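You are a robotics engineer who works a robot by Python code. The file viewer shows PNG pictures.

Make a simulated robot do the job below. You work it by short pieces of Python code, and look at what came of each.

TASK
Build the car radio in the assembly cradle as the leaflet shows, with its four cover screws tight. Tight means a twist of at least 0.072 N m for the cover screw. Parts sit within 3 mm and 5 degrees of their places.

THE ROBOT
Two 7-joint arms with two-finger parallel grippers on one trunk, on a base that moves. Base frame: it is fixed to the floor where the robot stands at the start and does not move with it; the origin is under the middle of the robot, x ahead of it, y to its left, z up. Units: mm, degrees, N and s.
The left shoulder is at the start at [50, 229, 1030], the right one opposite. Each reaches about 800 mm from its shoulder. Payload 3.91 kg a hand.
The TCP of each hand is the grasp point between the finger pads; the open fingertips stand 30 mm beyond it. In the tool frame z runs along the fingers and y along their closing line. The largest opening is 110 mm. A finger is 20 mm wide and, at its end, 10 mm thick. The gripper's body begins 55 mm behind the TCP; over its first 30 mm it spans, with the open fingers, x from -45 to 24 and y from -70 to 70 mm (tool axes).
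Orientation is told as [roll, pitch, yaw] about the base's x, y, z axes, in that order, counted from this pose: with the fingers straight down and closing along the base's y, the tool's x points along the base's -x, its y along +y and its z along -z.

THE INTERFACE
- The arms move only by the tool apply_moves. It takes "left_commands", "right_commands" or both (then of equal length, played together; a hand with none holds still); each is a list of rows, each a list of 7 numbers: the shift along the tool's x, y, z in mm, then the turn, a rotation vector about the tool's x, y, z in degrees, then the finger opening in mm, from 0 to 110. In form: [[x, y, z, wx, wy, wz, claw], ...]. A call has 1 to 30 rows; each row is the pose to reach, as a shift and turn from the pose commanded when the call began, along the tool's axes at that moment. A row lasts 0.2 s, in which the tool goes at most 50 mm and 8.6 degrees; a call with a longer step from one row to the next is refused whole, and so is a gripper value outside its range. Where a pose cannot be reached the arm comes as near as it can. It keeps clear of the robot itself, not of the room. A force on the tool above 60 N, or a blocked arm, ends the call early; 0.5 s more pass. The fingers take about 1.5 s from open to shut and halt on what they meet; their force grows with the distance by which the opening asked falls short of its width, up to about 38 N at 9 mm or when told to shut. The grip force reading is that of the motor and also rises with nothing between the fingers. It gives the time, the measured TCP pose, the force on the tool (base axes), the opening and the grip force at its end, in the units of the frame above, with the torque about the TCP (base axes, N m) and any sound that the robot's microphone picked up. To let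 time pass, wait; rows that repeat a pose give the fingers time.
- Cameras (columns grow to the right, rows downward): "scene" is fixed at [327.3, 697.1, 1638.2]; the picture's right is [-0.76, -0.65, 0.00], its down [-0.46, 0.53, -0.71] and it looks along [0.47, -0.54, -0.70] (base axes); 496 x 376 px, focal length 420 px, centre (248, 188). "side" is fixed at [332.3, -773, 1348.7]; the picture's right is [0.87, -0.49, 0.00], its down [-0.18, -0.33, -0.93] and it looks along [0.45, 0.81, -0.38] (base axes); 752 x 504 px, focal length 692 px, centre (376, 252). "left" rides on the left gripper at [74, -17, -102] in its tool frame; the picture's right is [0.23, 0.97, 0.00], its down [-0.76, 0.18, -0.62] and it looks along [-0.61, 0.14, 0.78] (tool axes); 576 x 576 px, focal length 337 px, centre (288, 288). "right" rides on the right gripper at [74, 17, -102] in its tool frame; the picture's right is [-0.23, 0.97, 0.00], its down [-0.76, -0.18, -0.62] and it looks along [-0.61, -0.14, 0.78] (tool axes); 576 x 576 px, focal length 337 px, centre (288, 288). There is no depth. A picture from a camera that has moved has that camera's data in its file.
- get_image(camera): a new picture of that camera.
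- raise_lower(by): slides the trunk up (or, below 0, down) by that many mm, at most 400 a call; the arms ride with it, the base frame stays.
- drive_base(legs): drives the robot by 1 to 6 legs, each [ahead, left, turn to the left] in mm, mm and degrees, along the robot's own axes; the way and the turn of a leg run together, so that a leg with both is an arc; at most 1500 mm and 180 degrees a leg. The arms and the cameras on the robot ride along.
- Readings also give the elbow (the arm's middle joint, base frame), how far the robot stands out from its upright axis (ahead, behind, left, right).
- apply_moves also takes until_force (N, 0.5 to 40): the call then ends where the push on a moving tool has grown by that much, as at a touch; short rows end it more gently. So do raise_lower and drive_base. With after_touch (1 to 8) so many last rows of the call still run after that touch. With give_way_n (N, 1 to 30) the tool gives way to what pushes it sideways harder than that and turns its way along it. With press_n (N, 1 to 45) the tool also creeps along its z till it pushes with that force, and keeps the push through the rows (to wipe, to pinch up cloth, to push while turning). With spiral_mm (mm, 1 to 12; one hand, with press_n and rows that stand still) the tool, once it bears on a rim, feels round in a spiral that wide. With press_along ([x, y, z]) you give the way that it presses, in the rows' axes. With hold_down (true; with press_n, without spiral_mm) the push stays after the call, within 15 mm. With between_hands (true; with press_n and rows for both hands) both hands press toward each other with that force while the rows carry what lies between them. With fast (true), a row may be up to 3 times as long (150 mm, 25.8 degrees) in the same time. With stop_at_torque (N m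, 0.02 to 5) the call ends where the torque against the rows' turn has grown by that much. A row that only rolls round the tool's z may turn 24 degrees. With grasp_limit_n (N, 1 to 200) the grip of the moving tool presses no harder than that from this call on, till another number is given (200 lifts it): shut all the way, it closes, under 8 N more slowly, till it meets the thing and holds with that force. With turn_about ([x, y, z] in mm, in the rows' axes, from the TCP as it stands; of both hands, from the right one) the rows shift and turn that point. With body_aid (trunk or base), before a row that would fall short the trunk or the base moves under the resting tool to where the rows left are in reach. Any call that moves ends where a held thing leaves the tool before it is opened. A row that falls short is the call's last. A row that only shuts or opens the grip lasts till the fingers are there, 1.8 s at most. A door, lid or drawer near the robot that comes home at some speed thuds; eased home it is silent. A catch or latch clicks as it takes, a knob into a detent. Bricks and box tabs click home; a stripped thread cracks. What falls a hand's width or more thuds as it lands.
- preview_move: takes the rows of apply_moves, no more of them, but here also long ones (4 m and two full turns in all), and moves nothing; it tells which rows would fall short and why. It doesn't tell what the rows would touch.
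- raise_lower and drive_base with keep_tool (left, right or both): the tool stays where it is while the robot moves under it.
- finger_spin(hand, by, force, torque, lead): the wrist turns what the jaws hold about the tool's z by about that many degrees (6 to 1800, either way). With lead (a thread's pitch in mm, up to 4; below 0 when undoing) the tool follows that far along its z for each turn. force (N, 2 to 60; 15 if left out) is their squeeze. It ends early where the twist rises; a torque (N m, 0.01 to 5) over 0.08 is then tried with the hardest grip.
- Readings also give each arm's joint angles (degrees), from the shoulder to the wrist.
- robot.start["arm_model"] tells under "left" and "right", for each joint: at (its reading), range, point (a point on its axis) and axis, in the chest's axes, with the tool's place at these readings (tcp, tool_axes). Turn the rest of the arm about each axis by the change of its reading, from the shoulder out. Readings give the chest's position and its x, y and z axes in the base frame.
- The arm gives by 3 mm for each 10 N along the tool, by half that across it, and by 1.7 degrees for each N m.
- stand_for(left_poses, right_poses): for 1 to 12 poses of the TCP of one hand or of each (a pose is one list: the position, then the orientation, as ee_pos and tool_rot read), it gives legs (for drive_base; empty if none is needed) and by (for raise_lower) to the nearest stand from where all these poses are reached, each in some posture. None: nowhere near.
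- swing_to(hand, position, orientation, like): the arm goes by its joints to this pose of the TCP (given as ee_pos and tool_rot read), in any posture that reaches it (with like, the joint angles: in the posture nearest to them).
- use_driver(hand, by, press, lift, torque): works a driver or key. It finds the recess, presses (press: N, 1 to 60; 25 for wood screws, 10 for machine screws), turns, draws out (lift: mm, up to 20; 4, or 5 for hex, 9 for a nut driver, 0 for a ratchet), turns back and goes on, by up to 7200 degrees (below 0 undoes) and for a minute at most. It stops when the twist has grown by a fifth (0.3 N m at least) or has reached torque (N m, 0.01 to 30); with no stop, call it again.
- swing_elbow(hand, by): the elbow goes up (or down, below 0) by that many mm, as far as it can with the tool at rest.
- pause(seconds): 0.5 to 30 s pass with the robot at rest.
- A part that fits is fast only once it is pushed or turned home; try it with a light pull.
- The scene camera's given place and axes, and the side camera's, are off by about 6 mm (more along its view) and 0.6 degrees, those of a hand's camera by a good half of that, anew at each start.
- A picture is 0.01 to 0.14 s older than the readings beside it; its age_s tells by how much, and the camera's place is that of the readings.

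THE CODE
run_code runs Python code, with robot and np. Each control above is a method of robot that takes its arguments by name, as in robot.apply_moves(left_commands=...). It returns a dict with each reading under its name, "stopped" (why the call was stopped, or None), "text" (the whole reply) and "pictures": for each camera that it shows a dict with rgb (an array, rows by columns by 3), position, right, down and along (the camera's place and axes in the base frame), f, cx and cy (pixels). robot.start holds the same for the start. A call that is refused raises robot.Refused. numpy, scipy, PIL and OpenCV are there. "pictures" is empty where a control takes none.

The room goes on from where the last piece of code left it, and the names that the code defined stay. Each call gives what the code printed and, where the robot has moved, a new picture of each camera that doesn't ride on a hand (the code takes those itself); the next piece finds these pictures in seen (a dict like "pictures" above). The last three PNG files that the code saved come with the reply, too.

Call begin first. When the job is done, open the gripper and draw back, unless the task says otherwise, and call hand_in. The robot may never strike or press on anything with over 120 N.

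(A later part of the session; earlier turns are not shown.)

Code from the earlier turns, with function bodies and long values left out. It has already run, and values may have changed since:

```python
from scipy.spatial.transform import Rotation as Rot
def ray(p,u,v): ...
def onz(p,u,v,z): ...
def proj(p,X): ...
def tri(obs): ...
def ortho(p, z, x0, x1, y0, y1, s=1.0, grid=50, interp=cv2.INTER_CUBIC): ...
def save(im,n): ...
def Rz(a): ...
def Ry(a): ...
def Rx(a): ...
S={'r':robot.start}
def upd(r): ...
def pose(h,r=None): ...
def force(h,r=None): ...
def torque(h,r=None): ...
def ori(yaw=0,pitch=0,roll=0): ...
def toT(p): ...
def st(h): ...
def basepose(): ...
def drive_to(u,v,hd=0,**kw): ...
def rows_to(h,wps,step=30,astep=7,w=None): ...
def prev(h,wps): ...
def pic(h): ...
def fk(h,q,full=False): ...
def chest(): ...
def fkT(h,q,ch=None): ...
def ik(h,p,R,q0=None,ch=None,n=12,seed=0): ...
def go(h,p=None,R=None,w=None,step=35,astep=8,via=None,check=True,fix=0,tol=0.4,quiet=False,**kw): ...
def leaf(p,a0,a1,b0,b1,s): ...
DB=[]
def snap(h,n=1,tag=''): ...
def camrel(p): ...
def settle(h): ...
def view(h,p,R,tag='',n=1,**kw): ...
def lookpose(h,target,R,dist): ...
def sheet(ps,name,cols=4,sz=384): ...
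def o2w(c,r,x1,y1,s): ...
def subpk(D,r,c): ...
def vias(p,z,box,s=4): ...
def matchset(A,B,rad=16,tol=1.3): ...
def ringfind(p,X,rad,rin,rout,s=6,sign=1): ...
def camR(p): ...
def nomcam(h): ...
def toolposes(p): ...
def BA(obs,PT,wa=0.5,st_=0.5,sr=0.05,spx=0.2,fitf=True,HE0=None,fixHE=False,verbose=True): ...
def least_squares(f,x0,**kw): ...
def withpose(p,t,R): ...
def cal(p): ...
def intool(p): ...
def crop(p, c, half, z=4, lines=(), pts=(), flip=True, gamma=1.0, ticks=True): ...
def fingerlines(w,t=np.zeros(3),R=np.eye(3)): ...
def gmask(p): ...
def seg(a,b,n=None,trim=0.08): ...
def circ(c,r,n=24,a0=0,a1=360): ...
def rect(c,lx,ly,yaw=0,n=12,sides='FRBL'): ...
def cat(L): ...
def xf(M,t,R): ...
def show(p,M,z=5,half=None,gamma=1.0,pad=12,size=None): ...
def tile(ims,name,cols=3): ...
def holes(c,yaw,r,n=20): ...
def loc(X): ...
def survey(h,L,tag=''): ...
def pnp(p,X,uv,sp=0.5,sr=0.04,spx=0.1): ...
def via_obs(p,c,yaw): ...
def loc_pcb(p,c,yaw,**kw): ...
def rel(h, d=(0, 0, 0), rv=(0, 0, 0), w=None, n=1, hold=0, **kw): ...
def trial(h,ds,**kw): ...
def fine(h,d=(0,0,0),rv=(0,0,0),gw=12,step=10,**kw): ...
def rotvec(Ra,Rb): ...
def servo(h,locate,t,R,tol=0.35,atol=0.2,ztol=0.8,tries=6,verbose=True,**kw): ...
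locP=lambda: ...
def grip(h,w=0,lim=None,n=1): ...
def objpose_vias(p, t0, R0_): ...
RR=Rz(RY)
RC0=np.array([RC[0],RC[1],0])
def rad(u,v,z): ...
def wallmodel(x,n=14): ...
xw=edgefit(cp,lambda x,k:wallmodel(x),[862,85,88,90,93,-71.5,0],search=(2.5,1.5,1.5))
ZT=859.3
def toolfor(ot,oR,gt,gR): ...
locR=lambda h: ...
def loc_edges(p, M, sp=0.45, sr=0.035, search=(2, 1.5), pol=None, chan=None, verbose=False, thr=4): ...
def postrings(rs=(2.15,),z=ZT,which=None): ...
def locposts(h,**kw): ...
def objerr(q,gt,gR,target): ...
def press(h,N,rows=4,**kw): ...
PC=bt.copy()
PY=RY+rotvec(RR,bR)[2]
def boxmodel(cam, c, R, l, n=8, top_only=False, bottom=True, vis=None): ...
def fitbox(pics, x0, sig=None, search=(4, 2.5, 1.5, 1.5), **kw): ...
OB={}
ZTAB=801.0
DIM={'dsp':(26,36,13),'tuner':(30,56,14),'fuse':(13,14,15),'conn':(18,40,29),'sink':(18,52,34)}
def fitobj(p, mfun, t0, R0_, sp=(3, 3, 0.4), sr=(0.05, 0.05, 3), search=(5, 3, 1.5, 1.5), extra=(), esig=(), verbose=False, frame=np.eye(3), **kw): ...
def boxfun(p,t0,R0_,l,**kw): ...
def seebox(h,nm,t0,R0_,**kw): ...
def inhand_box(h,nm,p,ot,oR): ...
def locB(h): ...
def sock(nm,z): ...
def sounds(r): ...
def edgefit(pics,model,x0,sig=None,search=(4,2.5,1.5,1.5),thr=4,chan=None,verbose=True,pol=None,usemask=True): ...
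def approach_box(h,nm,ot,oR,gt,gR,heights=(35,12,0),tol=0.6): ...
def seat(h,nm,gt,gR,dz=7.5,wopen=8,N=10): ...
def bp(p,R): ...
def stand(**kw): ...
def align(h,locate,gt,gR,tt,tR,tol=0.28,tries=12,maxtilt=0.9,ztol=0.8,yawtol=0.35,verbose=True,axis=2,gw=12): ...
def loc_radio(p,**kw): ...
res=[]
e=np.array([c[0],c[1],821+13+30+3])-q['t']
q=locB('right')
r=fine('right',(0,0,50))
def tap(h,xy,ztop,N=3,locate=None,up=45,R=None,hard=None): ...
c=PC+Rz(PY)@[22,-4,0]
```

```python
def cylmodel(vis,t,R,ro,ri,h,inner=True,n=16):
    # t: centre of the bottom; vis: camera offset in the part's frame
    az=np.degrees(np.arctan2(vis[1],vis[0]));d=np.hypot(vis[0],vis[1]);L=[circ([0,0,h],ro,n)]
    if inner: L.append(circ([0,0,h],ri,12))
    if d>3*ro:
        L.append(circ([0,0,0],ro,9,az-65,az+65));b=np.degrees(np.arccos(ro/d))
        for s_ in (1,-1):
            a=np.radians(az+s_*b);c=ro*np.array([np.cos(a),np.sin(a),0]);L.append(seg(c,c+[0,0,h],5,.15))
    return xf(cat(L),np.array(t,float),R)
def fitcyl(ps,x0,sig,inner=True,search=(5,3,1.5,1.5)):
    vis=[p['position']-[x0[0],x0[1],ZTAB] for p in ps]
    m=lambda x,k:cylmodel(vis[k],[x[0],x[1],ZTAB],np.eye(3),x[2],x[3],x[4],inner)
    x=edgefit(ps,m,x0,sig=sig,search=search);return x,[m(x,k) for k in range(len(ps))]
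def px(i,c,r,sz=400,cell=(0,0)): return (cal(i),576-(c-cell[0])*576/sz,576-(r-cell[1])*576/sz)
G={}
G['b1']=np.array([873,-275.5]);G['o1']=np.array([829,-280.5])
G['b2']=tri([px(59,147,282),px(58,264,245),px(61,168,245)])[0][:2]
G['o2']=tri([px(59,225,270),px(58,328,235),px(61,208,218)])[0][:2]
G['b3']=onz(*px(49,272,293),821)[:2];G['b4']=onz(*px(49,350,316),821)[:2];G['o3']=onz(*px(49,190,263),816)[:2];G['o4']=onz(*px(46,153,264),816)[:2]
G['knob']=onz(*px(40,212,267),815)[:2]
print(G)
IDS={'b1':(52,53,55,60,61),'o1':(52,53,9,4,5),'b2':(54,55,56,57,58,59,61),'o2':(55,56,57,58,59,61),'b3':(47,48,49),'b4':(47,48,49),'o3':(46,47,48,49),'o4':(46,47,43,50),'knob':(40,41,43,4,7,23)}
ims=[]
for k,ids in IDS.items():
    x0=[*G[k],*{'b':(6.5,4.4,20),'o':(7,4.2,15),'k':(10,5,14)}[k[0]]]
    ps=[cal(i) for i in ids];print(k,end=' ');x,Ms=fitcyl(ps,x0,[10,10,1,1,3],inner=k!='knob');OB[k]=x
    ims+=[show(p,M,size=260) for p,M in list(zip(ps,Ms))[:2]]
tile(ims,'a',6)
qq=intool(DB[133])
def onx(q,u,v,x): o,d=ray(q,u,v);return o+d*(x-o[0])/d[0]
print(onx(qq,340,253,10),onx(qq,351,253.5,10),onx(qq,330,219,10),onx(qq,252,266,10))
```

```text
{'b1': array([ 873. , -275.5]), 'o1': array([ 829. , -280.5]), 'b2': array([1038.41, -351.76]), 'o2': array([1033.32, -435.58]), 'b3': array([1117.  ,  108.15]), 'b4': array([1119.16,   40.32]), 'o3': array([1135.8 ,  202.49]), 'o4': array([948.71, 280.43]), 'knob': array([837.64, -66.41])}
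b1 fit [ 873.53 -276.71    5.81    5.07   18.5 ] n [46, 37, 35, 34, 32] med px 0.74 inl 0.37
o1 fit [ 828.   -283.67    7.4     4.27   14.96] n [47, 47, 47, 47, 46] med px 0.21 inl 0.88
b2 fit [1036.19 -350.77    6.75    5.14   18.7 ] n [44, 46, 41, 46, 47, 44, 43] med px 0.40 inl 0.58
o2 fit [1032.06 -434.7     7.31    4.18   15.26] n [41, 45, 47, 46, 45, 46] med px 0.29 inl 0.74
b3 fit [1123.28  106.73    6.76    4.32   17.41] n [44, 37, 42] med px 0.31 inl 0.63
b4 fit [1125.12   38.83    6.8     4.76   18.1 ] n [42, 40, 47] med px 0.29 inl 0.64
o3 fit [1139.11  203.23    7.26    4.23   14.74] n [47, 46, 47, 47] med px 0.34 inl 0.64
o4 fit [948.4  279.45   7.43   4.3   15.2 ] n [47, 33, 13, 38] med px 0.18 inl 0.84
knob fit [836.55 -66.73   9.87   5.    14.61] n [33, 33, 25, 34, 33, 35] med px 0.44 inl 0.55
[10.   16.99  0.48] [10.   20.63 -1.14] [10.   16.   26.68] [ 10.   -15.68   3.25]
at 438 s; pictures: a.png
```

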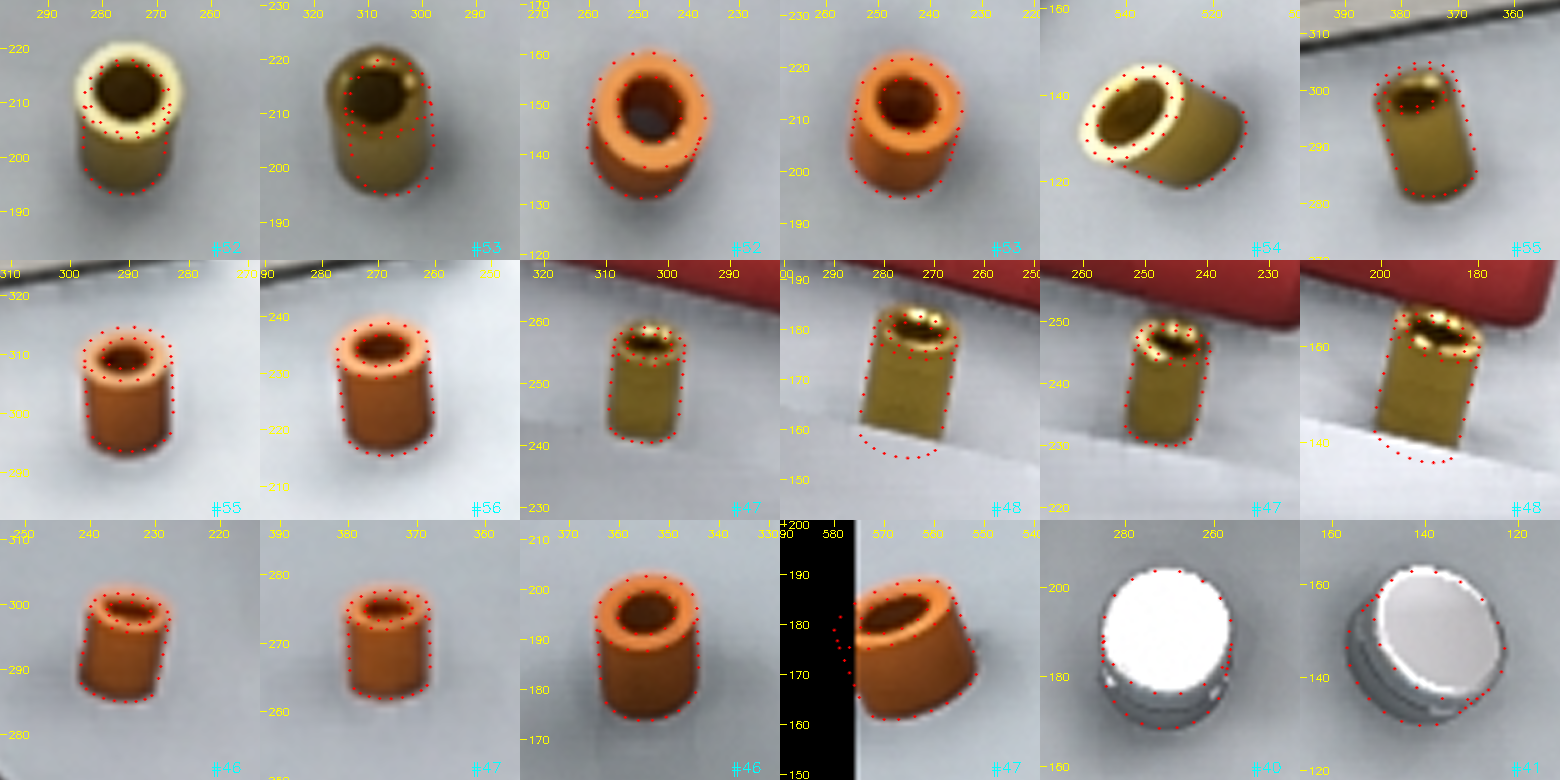

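```python
CY={'b':(6.85,4.5,18.3),'o':(7.35,4.3,15.0),'k':(9.9,5,14.6)}
def cylsil(vis,t,R,ro,h):
    az=np.degrees(np.arctan2(vis[1],vis[0]));d=np.hypot(vis[0],vis[1]);b=np.degrees(np.arccos(min(.99,ro/d)))
    L=[circ([0,0,h-.2],ro,14,az+95,az+265),circ([0,0,.2],ro,12,az-75,az+75)]
    a=np.radians(az+b);c=ro*np.array([np.cos(a),np.sin(a),0]);L.append(seg(c,c+[0,0,h],6,.15))
    a=np.radians(az-b);c=ro*np.array([np.cos(a),np.sin(a),0]);L.append(seg(c+[0,0,h],c,6,.15))
    return xf(cat(L),np.array(t,float),R)
def cylfun(p,t0,R0_,k):
    vis=R0_.T@(p['position']-t0);ro,ri,h=CY[k[0]]
    return lambda t,R,e,kk:cylsil(vis,t,R,ro+e[0],h+e[1])
def seecyl(h,k,t0,sp=(1.5,1.5,.4),search=(3.5,2,1.5)):
    p=cal(snap(h));t,R=fitobj(p,cylfun(p,t0,np.eye(3),k),t0,np.eye(3),sp=sp,sr=(.03,.03,.01),extra=(0,0),esig=(.2,.3),search=search,chan=(-.5,-.2,1) if k[0]!='k' else None)
    print(k,t,S['x'][6:],'n',S['fit']['n'],'med %.2f'%S['fit']['med']);return p,t
def approach_cyl(h,k,ot,R,gt,heights=(25,0),tol=0.6,back=None):
    o0=np.array(ot,float)
    for i,hh in enumerate(heights):
        for kk in range(3):
            p,ot=seecyl(h,k,o0);ot[2]=o0[2];o0=(o0+2*ot)/3
            e=ot-R@gt+(np.array([0,0,hh]) if back is None else np.array(back)*hh)-p['t'];rv=rotvec(p['R'],R)
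            if np.hypot(*e[:2])<tol and abs(e[2])<0.7 and np.abs(rv).max()<0.4 or kk==2: break
            if np.abs(rv).max()<0.3: rv*=0
            r=fine(h,e,rv,until_force=4,step=5) if hh<20 else fine(h,e,rv)
            if r['stopped']: raise RuntimeError('touched')
            if hh>0: break
    print('left over',e,rv);return p,ot
def inhand_cyl(h,k,p,ot):
    g0=p['R'].T@(ot-p['t']);G0=p['R'].T;g0[1]=0
    # the pads set the axis parallel to themselves
    a=G0[:,2].copy();a[1]=0;a/=np.linalg.norm(a);G0=Rot.from_rotvec(np.cross(G0[:,2],a)).as_matrix()@G0
    q=intool(snap(h))
    t,R=fitobj(q,cylfun(q,g0,G0,k),g0,G0,sp=(.7,.1,.3),sr=(.05,.4,.01),search=(2.5,1.5,1.5),extra=(0,0),esig=(.15,.2),chan=(-.5,-.2,1) if k[0]!='k' else None)
    print('in hand',t,'was',g0,'drot',rotvec(G0,R),S['x'][6:],'n',S['fit']['n'],'med %.2f'%S['fit']['med'])
    return q,t,R
def cyltool(R_tool,gR):
    # part orientation, upright, that goes with about this tool orientation
    Ro=R_tool@gR;z=Ro[:,2];return Rot.from_rotvec(np.cross(z,[0,0,1.])).as_matrix()@Ro
k='b1';ot=np.array([873.8,-275.8,ZTAB]);Rg=ori(-90);gt=np.array([-3.5,0,39.5])
t=ot-Rg@gt
go('right',t+[0,0,50],Rg,w=28,via=[(t+[0,0,100],Rg)]);settle('right')
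p,ot=approach_cyl('right',k,ot,Rg,gt);a=show(p,S['M'],size=600,half=50)
grip('right',0,20,n=2);fine('right',(0,0,30))
qi,gt,gR=inhand_cyl('right',k,p,ot);tile([a,show(qi,S['M'],size=600,half=50)],'a')
```

```text
right p [ 874.1  -270.41  889.8 ] rpy [ -0.3   0.  -89.9] F [ 0.39 -0.08  0.9 ] T [ 0.02  0.03 -0.04] w 27.9 gf 0.1 q [44.6, 93.3, -58.7, 102.1, -90.4, 76.0, -26.4] stop None
b1 [ 875.4  -276.51  801.03] [-0.08  0.15] n 38 med 0.09
b1 [ 875.54 -276.91  801.05] [-0.06  0.22] n 38 med 0.12
b1 [ 875.02 -276.45  801.04] [-0.1  0.3] n 38 med 0.16
b1 [ 875.34 -276.44  801.07] [-0.05  0.38] n 38 med 0.14
left over [ 0.12 -1.13 -1.25] [ 0.02 -0.21 -0.1 ]
right p [ 875.11 -271.94  841.3 ] rpy [ -0.2   0.  -89.9] F [-0.55 -0.2  -0.4 ] T [-0.01 -0.01  0.  ] w 13.0 gf 19.0 q [40.8, 90.6, -61.9, 99.2, -92.9, 69.2, -26.6] stop None
in hand [-4.77  0.02 40.72] was [-4.61  0.   40.75] drot [-0.    0.05  0.  ] [0.07 0.07] n 14 med 0.09
at 447 s; pictures: scene, side, a.png
```

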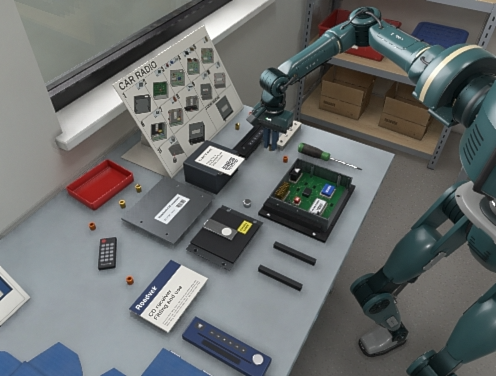

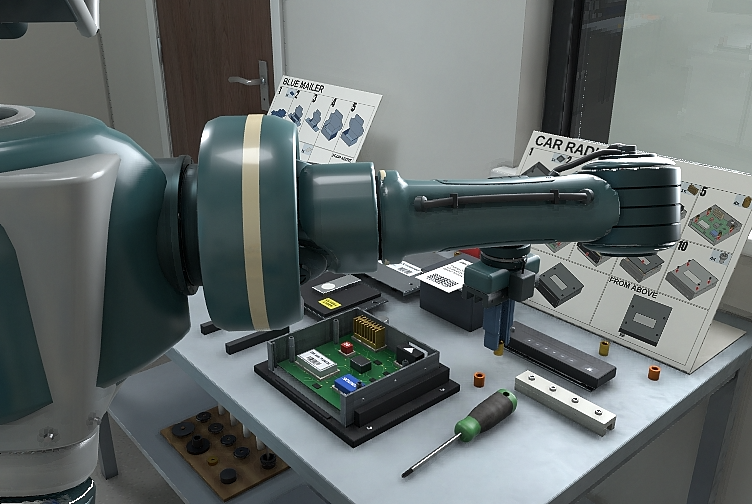

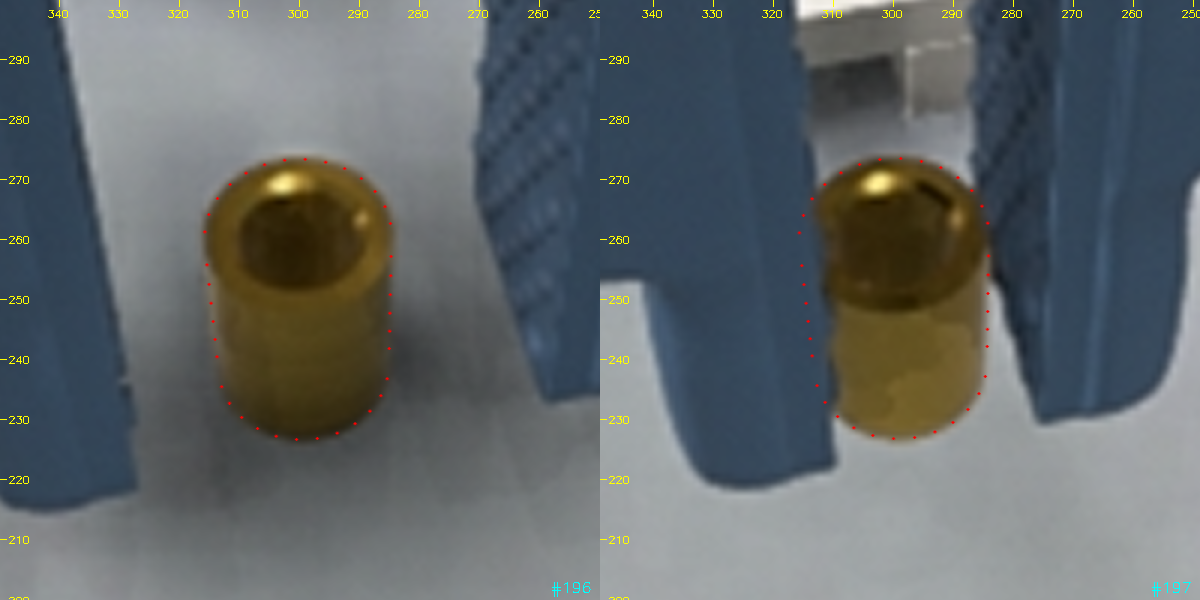

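```python
POST={'FL':(-40,76),'FR':(-40,-76),'BL':(40,76),'BR':(40,-76)}
def locW(h,skip=None):
    p=cal(snap(h));M=cat([postrings(which=[v for kk,v in POST.items() if kk!=skip]),wallmodel(xw,20)])
    return loc_edges(p,M,sp=0.55,search=(3,1.5,1.5))
def to_post(h,k,post,gt,gR,Rtool,zsafe=950):
    oR=cyltool(Rtool,gR)
    t,R=toolfor(rad(*POST[post],885),oR,gt,gR)
    p0,_=pose(h);go(h,t,R,via=[([p0[0],p0[1],max(zsafe,p0[2])],None),([t[0],t[1],zsafe],R)]);settle(h)
    q,e,rv=align(h,lambda:locW(h,post),gt,gR,rad(*POST[post],870),oR,tol=0.8,yawtol=1,tries=2)
    q,e,rv=align(h,lambda:locW(h,post),gt,gR,rad(*POST[post],861.5),oR,tol=0.4,yawtol=1,maxtilt=0.5)
    return q,e,oR
q,e,oR=to_post('right',k,'BR',gt,gR,ori(-90))
q2=loc_pcb(cal(q),PC,PY);print(q2['t']-q['t'],q2['n'])
def showpost(q,gt,gR,k,post):
    return crop(q,(296,215),(150,90),4.5,lines=[circ(rad(*POST[post],ZT),3.3,24,0,359.9)[0],[rad(*POST[post],ZT),rad(*POST[post],821)],[rad(-72,np.sign(POST[post][1])*86,ZT),rad(89,np.sign(POST[post][1])*86,ZT)]])
save(showpost(q,gt,gR,k,'BR'),'a')
```

```text
right p [ 726.3  -234.89  922.4 ] rpy [  0.   -0.1 -89.9] F [ 0.    0.51 -0.2 ] T [ 0.01 -0.02  0.  ] w 13.0 gf 18.4 q [43.6, 96.1, -52.9, 133.1, -93.1, 80.4, 2.9] stop None
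 align 2 e [ 0.2  -0.23  0.02] rv [-0.06  0.1  -0.14] res 0.07 63 OK
 align 1 e [0.34 0.08 0.64] rv [ 0.01  0.05 -0.09] res 0.08 61 OK
[0.11 0.22 0.16] 17
at 452 s; pictures: scene, side, a.png
```

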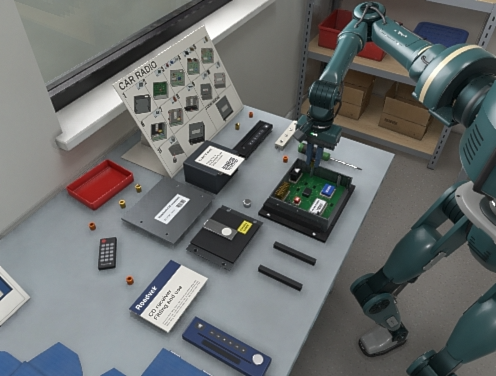

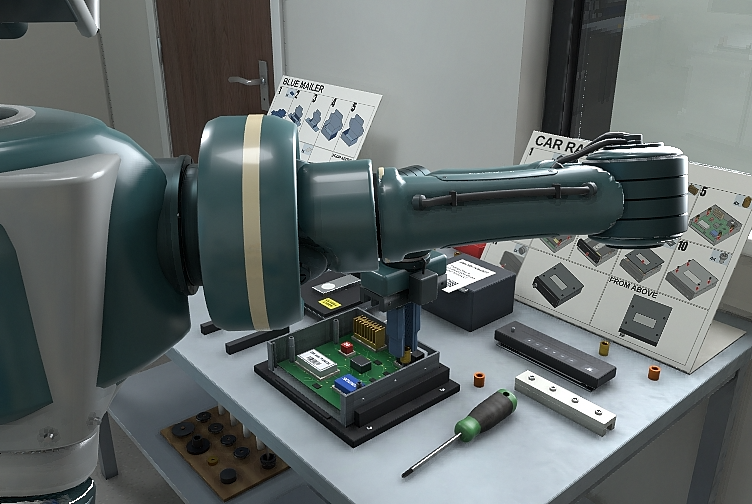

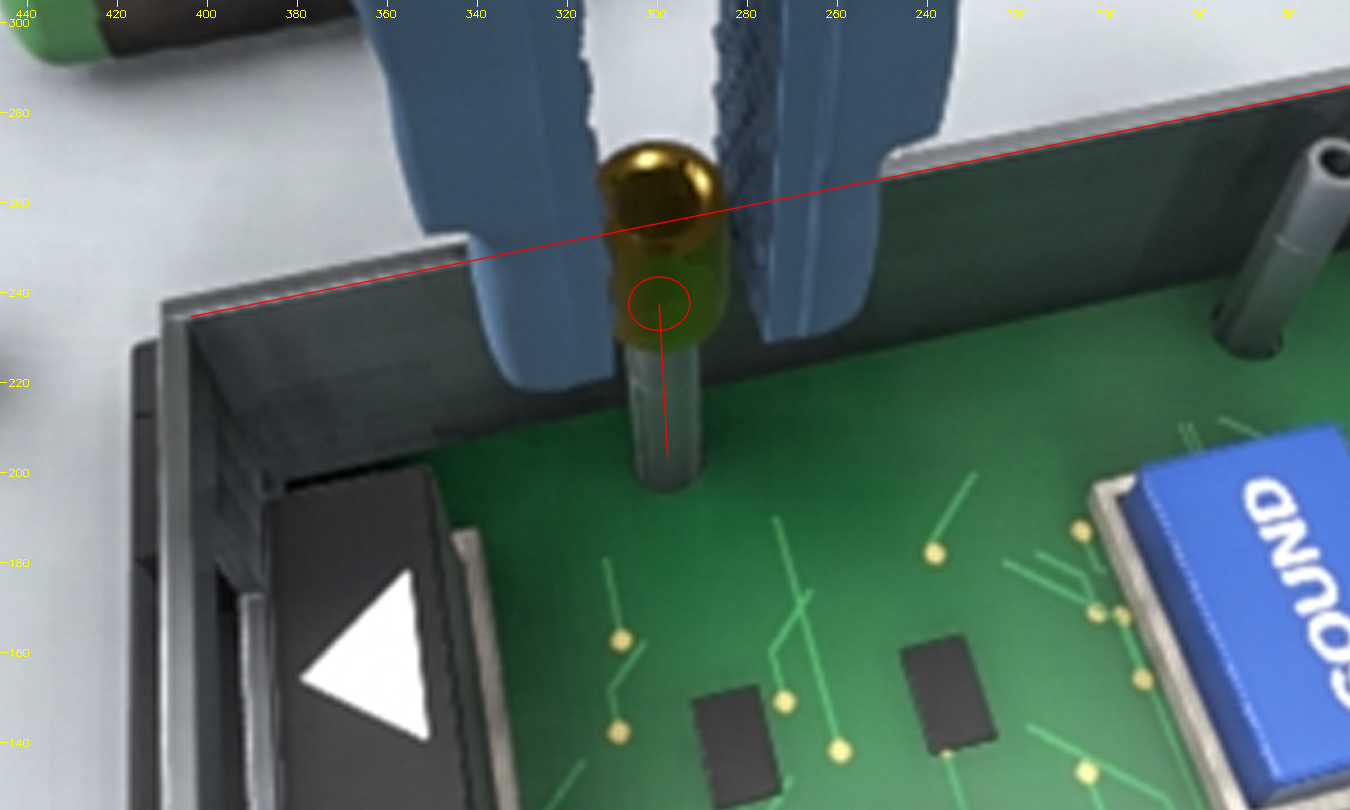

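```python
def slide(h,k,post,gt,zb,q,stop=0):
    z=(q['t']+q['R']@gt)[2]
    r=fine(h,(0,0,-(z-853)),step=1.2,until_force=4);sounds(r) if r['stopped'] else None
    if not r['stopped'] and 853-(zb+stop+4)>1:
        r=fine(h,(0,0,-(853-(zb+stop+4))),step=3,until_force=4);sounds(r) if r['stopped'] else None
    if not r['stopped']:
        r=fine(h,(0,0,-(4 if stop else 6.5)),step=.7,until_force=4);sounds(r)
    st(h);q=locW(h,post);e=q['t']+q['R']@gt-rad(*POST[post],zb);print('spacer at',e);return q,e
q,e=slide('right',k,'BR',gt,821,q)
save(showpost(q,gt,gR,k,'BR'),'a')
```

```text
STOP stopped in row 11 (right hand): the force on the tool changed by as much as was asked; the commanded pose now lies on the row's line, as far along as the tool got
["stopped in row 11 (right hand): the force on the tool changed by as much as was asked; the commanded pose now lies on the row's line, as far along as the tool got"]
right p [ 725.05 -234.54  862.1 ] rpy [  0.1  -0.1 -89.9] F [-1.    0.61  0.2 ] T [-0.04  0.06  0.02] w 13.0 gf 18.5 q [37.0, 92.5, -59.0, 130.5, -103.2, 72.2, 4.7] stop stopped in row 11 (right hand): the force on the tool changed by as much as was asked; the commanded pose now lies on the row's line, as far along as the tool got
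spacer at [-0.26 -0.03  0.05]
at 459 s; pictures: scene, side, a.png
```

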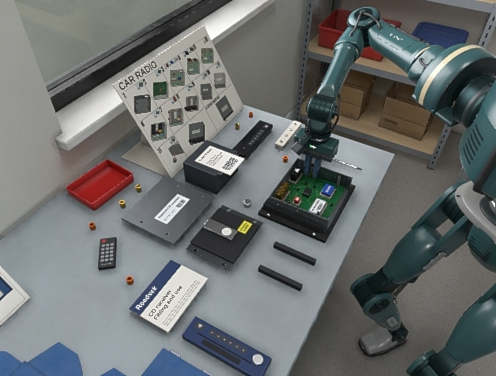

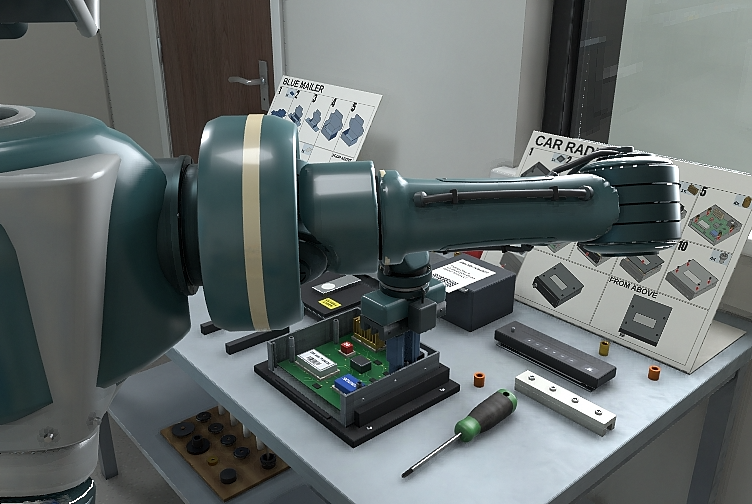

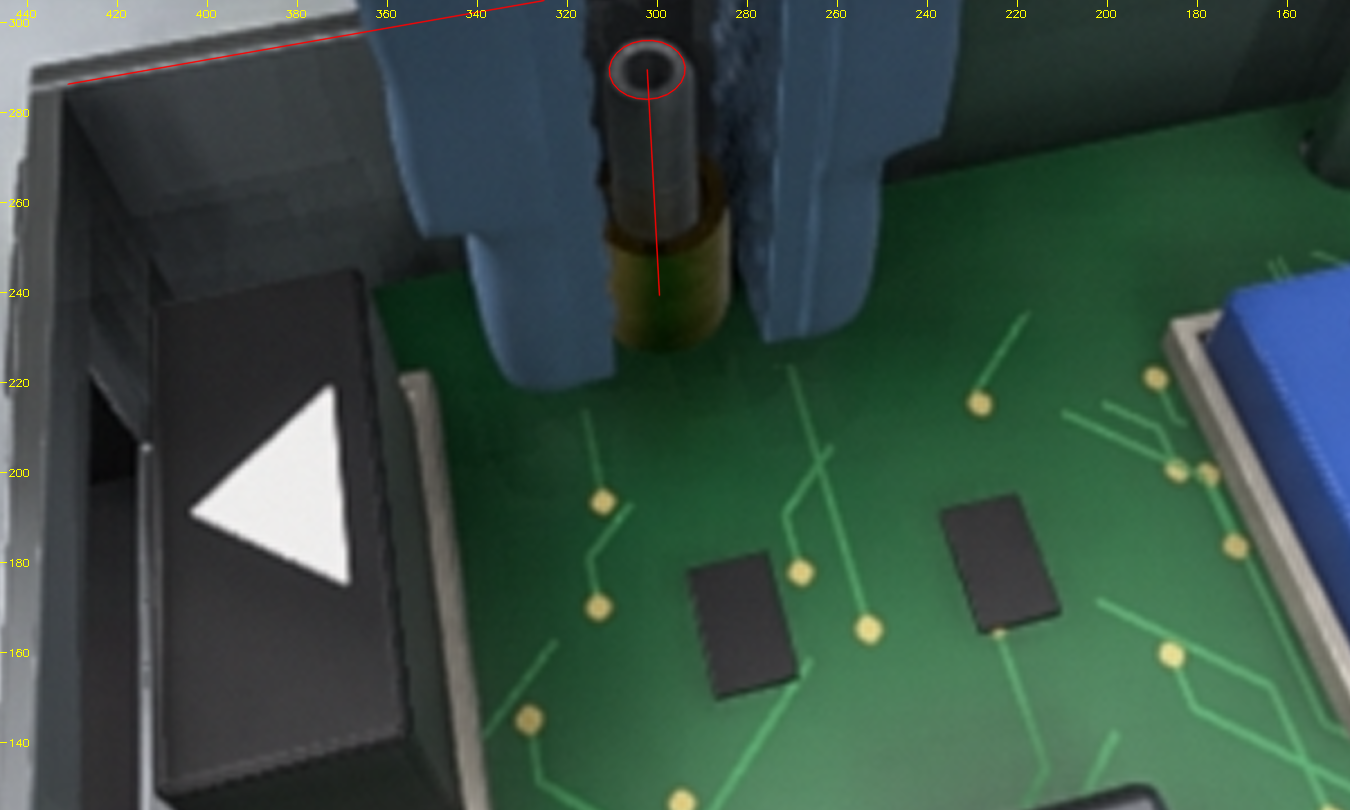

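```python
press('right',8);r=grip('right',19);sounds(r);fine('right',(0,0,70))
k='b2';ot=np.r_[OB[k][:2],ZTAB];Rg=ori(-90);gt=np.array([-4.5,0,42.])
t=ot-Rg@gt
Rg=ori(-45);t=ot-Rg@gt
go('right',t+[0,0,50],Rg,w=28,via=[([800,-280,960],None),(t+[0,0,100],Rg)]);settle('right')
p,ot=approach_cyl('right',k,ot,Rg,gt);a=show(p,S['M'],size=600,half=50)
grip('right',0,20,n=2);fine('right',(0,0,30))
qi,gt,gR=inhand_cyl('right',k,p,ot);tile([a,show(qi,S['M'],size=600,half=50)],'a')
```

```text
right p [ 725.07 -234.44  861.9 ] rpy [  0.1  -0.1 -90. ] F [-0.79 -0.86  7.  ] T [-0.08  0.02 -0.02] w 13.0 gf 18.4 q [36.9, 92.4, -58.9, 130.4, -103.3, 72.2, 4.8] stop None
[]
right p [ 725.05 -234.54  862.  ] rpy [ -0.   -0.1 -89.8] F [-0.06  0.22  0.3 ] T [-0.02  0.    0.01] w 19.1 gf 0.0 q [36.9, 92.5, -58.9, 130.5, -103.2, 72.1, 4.7] stop None
[]
right p [1036.7  -346.34  893.7 ] rpy [ -0.2   0.1 -45.1] F [0.33 0.65 0.2 ] T [ 0.04  0.   -0.03] w 28.2 gf 0.1 q [47.3, 75.6, -42.1, 51.0, -101.4, 88.9, -109.3] stop None
b2 [1036.5  -350.73  801.01] [-0.06  0.09] n 37 med 0.10
b2 [1036.29 -350.43  801.02] [-0.06  0.19] n 38 med 0.11
b2 [1036.49 -349.72  801.03] [-0.07  0.29] n 38 med 0.12
left over [-0.37  0.46  0.01] [-0.03 -0.15  0.1 ]
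right p [1033.73 -347.89  842.9 ] rpy [ -0.1   0.1 -45.1] F [-0.12 -0.08 -0.1 ] T [ 0.01 -0.   -0.03] w 12.8 gf 18.3 q [42.0, 73.3, -43.2, 48.4, -99.3, 82.1, -110.3] stop None
in hand [-4.1   0.05 42.  ] was [-4.01  0.   41.98] drot [0.   0.04 0.  ] [0.03 0.05] n 15 med 0.11
at 471 s; pictures: scene, side, a.png
```

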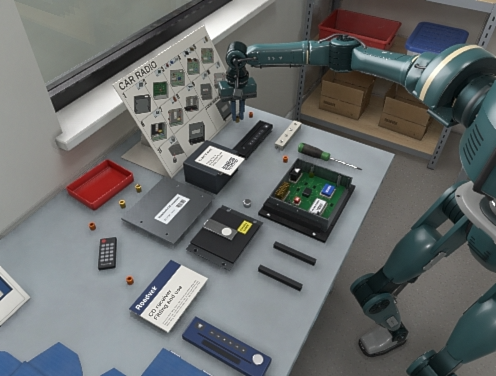

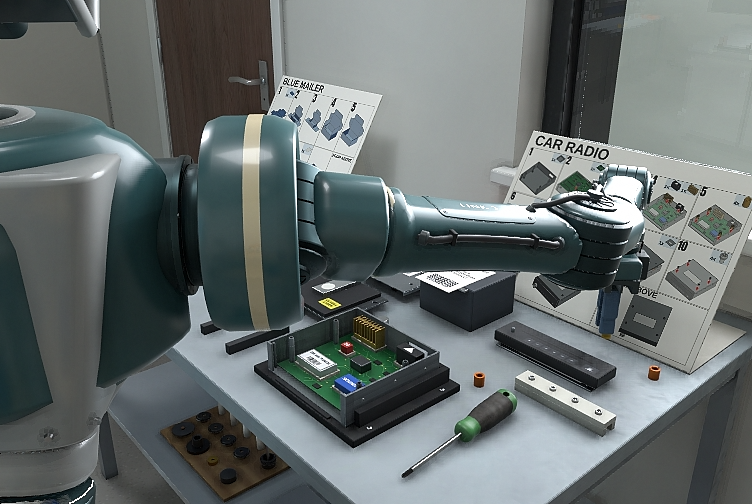

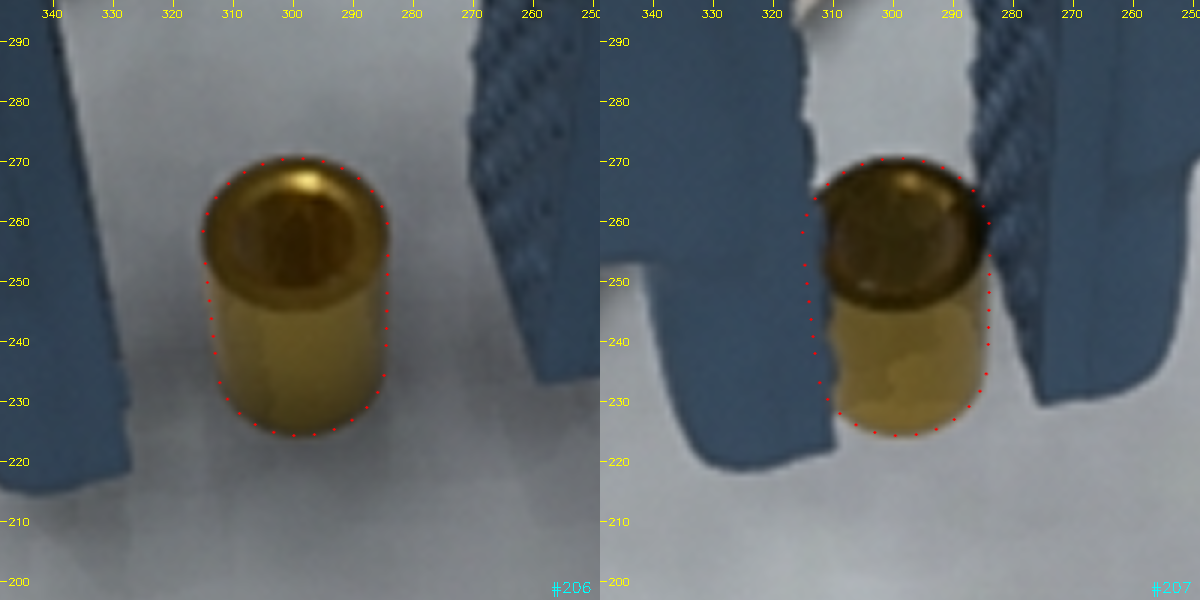

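```python
go('right',[900,-330,950],ori(-70),via=[([1025,-347,950],None)])
r=drive_to(200,-253,54.4)
q,e,oR=to_post('right',k,'FR',gt,gR,ori(-90))
a=showpost(q,gt,gR,k,'FR');save(a,'a')
if q['ok']:
    q,e=slide('right',k,'FR',gt,821,q)
    save(showpost(q,gt,gR,k,'FR'),'b')
```

```text
right p [ 897.34 -332.73  950.2 ] rpy [  0.    0.1 -69.9] F [-0.33 -0.14 -0.3 ] T [-0.   -0.02  0.02] w 12.8 gf 18.4 q [37.5, 105.3, -50.3, 99.2, -79.6, 76.7, -58.5] stop None
base [ 200.24 -258.58   54.1 ] None
right p [ 646.3  -237.02  927.4 ] rpy [ -0.2  -0.2 -89.7] F [ 0.27 -0.67 -0.6 ] T [ 0.04 -0.04 -0.01] w 12.8 gf 18.2 q [31.9, 98.0, -42.1, 137.5, -92.4, 78.5, 6.9] stop None
 align 1 e [ 0.12 -0.55  0.13] rv [ 0.26 -0.16 -0.23] res 0.17 50 OK
 align 1 e [ 0.11 -0.06  0.02] rv [ 0.3  -0.21 -0.24] res 0.12 45 OK
STOP stopped in row 8 (right hand): the force on the tool changed by as much as was asked; the commanded pose now lies on the row's line, as far along as the tool got
["stopped in row 8 (right hand): the force on the tool changed by as much as was asked; the commanded pose now lies on the row's line, as far along as the tool got"]
right p [ 645.3 -235.9  863.5] rpy [ -0.2  -0.2 -89.8] F [-0.55  1.33  0.4 ] T [ 0.   -0.03  0.02] w 12.8 gf 18.4 q [25.4, 92.5, -48.1, 134.3, -104.5, 72.5, 9.0] stop stopped in row 8 (right hand): the force on the tool changed by as much as was asked; the commanded pose now lies on the row's line, as far along as the tool got
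spacer at [0.03 0.15 0.37]
at 486 s; pictures: scene, side, a.png, b.png
```

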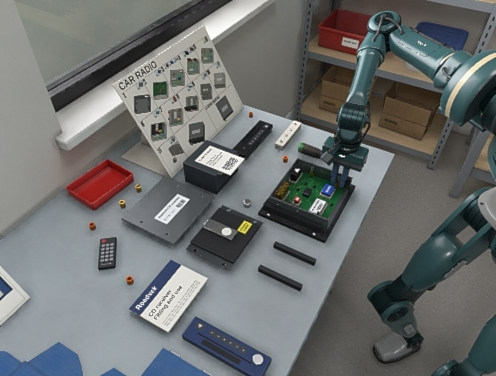

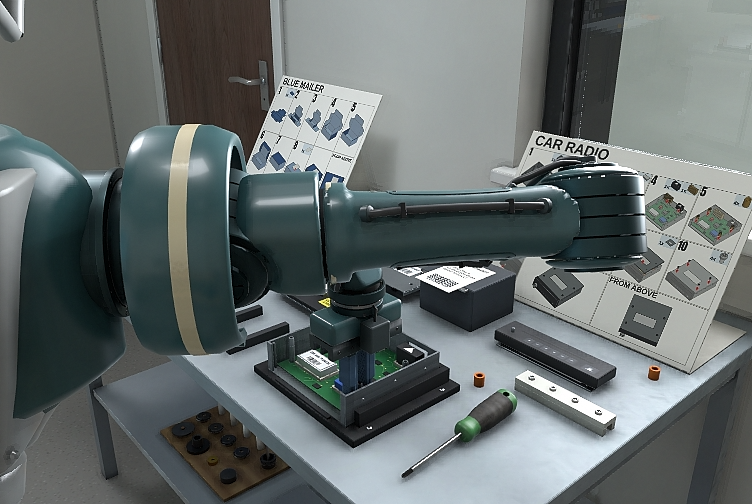

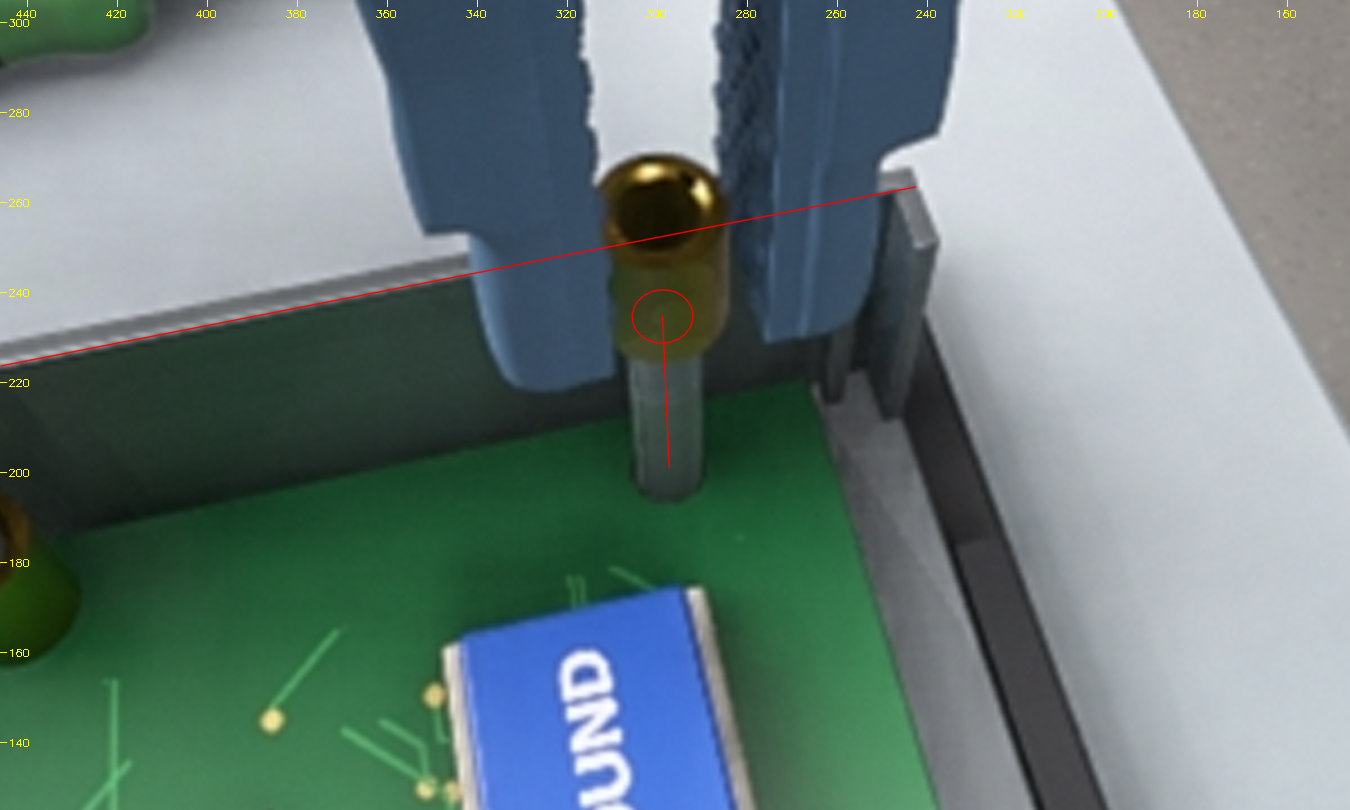

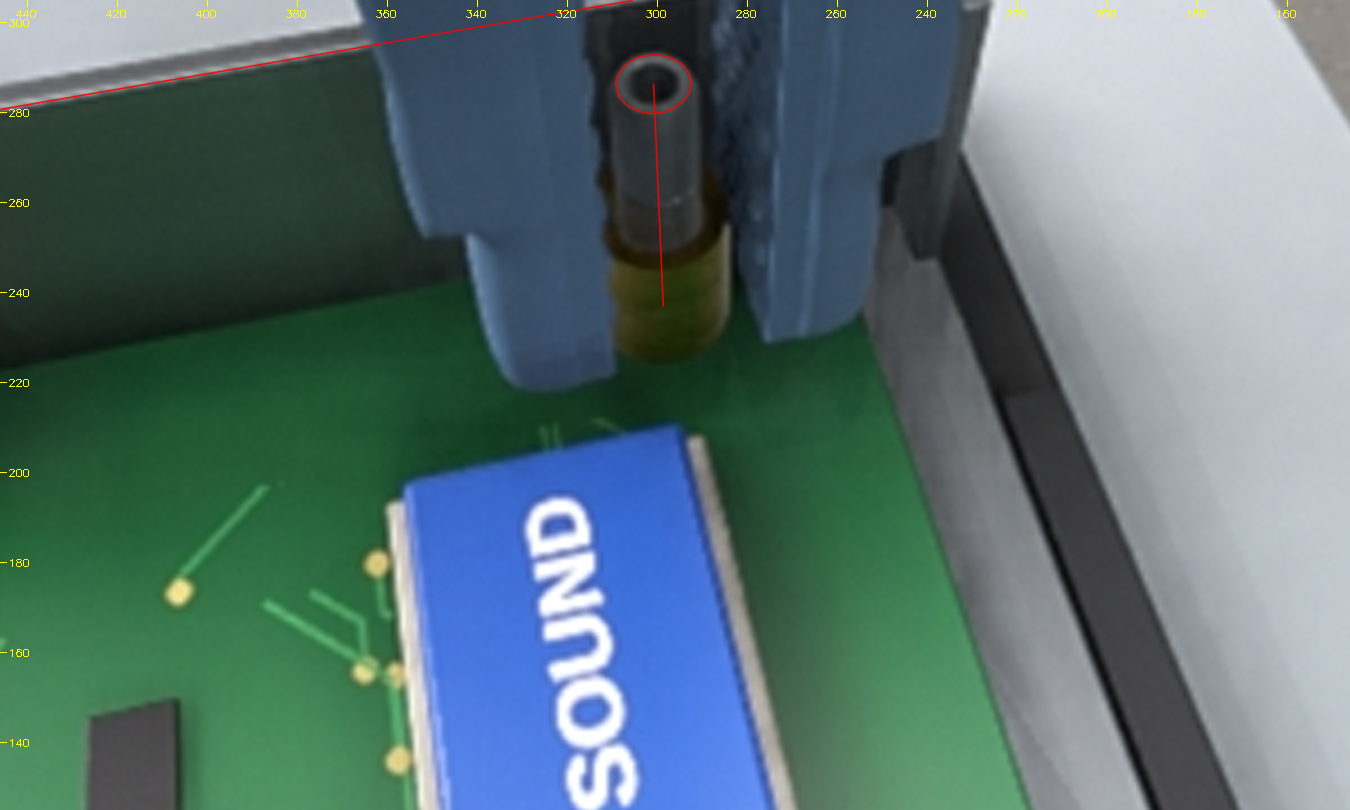

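```python
r=grip('right',18);sounds(r);fine('right',(0,0,70))
def tuck(h):
    b=basepose();s_=1 if h=='left' else -1
    t=np.array([b[0],b[1],0])+Rz(b[2])@[420,s_*330,0]+[0,0,1040]
    p0,_=pose(h);return go(h,t,ori(b[2]+s_*20),via=[([p0[0],p0[1],max(p0[2],990)],None)],w=30)
tuck('right');tuck('left')
b=basepose();upd(robot.drive_base(legs=[[0,0,float(-b[2])]]))
r=drive_to(258,0,0);r=drive_to(258,0,-57);print(r['text'])
```

```text
right p [ 645.3 -235.9  863.5] rpy [ -0.2  -0.2 -89.8] F [0.45 0.22 0.1 ] T [ 0.02 -0.   -0.01] w 18.0 gf 0.1 q [25.4, 92.5, -48.1, 134.3, -104.5, 72.5, 9.0] stop None
[]
right p [ 716.41 -111.4  1040.3 ] rpy [ 0.   0.2 34.3] F [ 0.9 -1.1 -0.7] T [ 0.01 -0.01  0.03] w 30.3 gf 0.0 q [79.1, 65.8, -60.5, 107.2, -88.3, 110.1, -119.4] stop None
left p [ 181.14  276.55 1037.2 ] rpy [ 0.1  0.  74.1] F [-0.47  0.2  -0.6 ] T [-0.01  0.    0.01] w 30.1 gf 0.0 q [87.1, 66.0, -71.8, 107.9, -86.3, 105.3, -117.9] stop None
base [257.47  -5.6   -0.3 ] None
base [260.2    5.38 -56.7 ] None
clock: 503.9
left_ee_pos: [781.4, -15.2, 1038.5]
left_tool_rot: [0.0, -0.1, -25.4]
left_ft_force: [-0.2, 1.0, 0.0]
left_wrist_torque: [-0.02, -0.02, -0.03]
left_width: 30.1
left_gripper_force: 0.1
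left_joint angles: [87.1, 66.1, -71.7, 108.0, -86.3, 105.1, -117.9]
left_elbow: [748.5, 270.1, 1147.7]
right_ee_pos: [310.6, -479.4, 1040.2]
right_tool_rot: [-0.1, 0.1, -65.5]
right_ft_force: [-0.5, -0.2, 0.1]
right_wrist_torque: [-0.01, 0.02, -0.02]
right_width: 30.3
right_gripper_force: 0.0
right_joint angles: [78.5, 66.0, -60.7, 107.5, -88.6, 109.4, -119.3]
right_elbow: [32.8, -440.2, 1130.6]
trunk travel left (down, up): [-369.0, 134.0]
robot x, y, heading: [254.0, 56.7, -45.3]
stands out: [469.0, 295.0, 572.0, 574.0]
chest position: [253.7, 54.3, 1148.7]
chest axes: [[0.7039, -0.7103, 0.0], [0.7103, 0.7039, -0.0002], [0.0001, 0.0001, 1.0]]
at 504 s; pictures: scene, side
```

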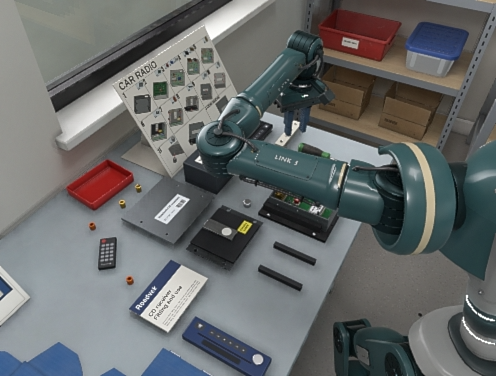

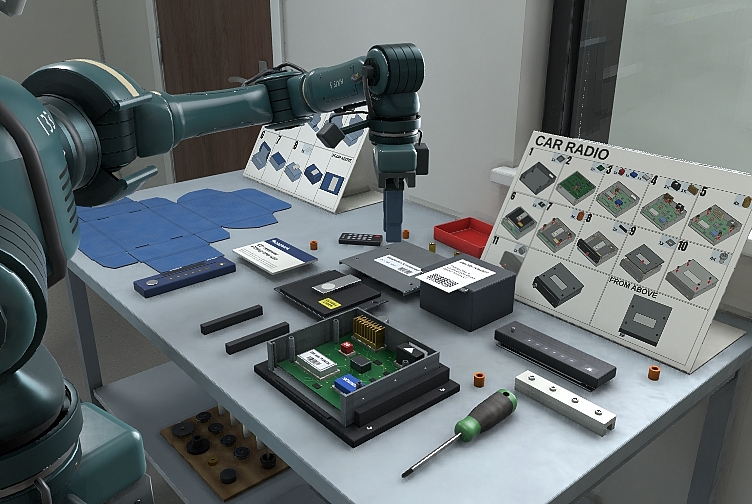

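```python
go('left',[900,30,1000],ori(0),w=110)
cv_=survey('left',[([1000,50,825],0,0,0,280),([1000,50,825],90,0,0,280),([1000,50,825],170,0,0,290),([1100,70,820],0,-15,0,250)])
sheet(cv_,'a',cols=2,sz=576)
save(np.hstack([ortho(cal(cv_[0]),828,890,1170,-60,170,3.3,grid=10),ortho(cal(cv_[1]),828,890,1170,-60,170,3.3,grid=10)]),'b')
```

```text
left p [902.55  28.06 996.  ] rpy [-0.1  0.4  0.1] F [ 1.02 -0.    0.4 ] T [0.02 0.03 0.02] w 110.0 gf 0.1 q [77.3, 97.0, -72.1, 97.9, -87.4, 95.1, -122.0] stop None
213 [976.18  45.65 986.  ] [75.8, 90.0, -70.8, 78.2, -91.3, 94.9, -135.1]
214 [1002.94   27.1   985.7 ] [74.5, 83.1, -67.3, 67.9, -94.4, 95.7, -49.1]
215 [1026.83   50.44  993.  ] [74.1, 81.1, -63.4, 59.2, -98.1, 98.1, 23.7]
216 [1055.33   66.82  944.6 ] [63.3, 87.6, -66.7, 67.9, -99.1, 74.7, -141.9]
at 519 s; pictures: scene, side, a.png, b.png
```

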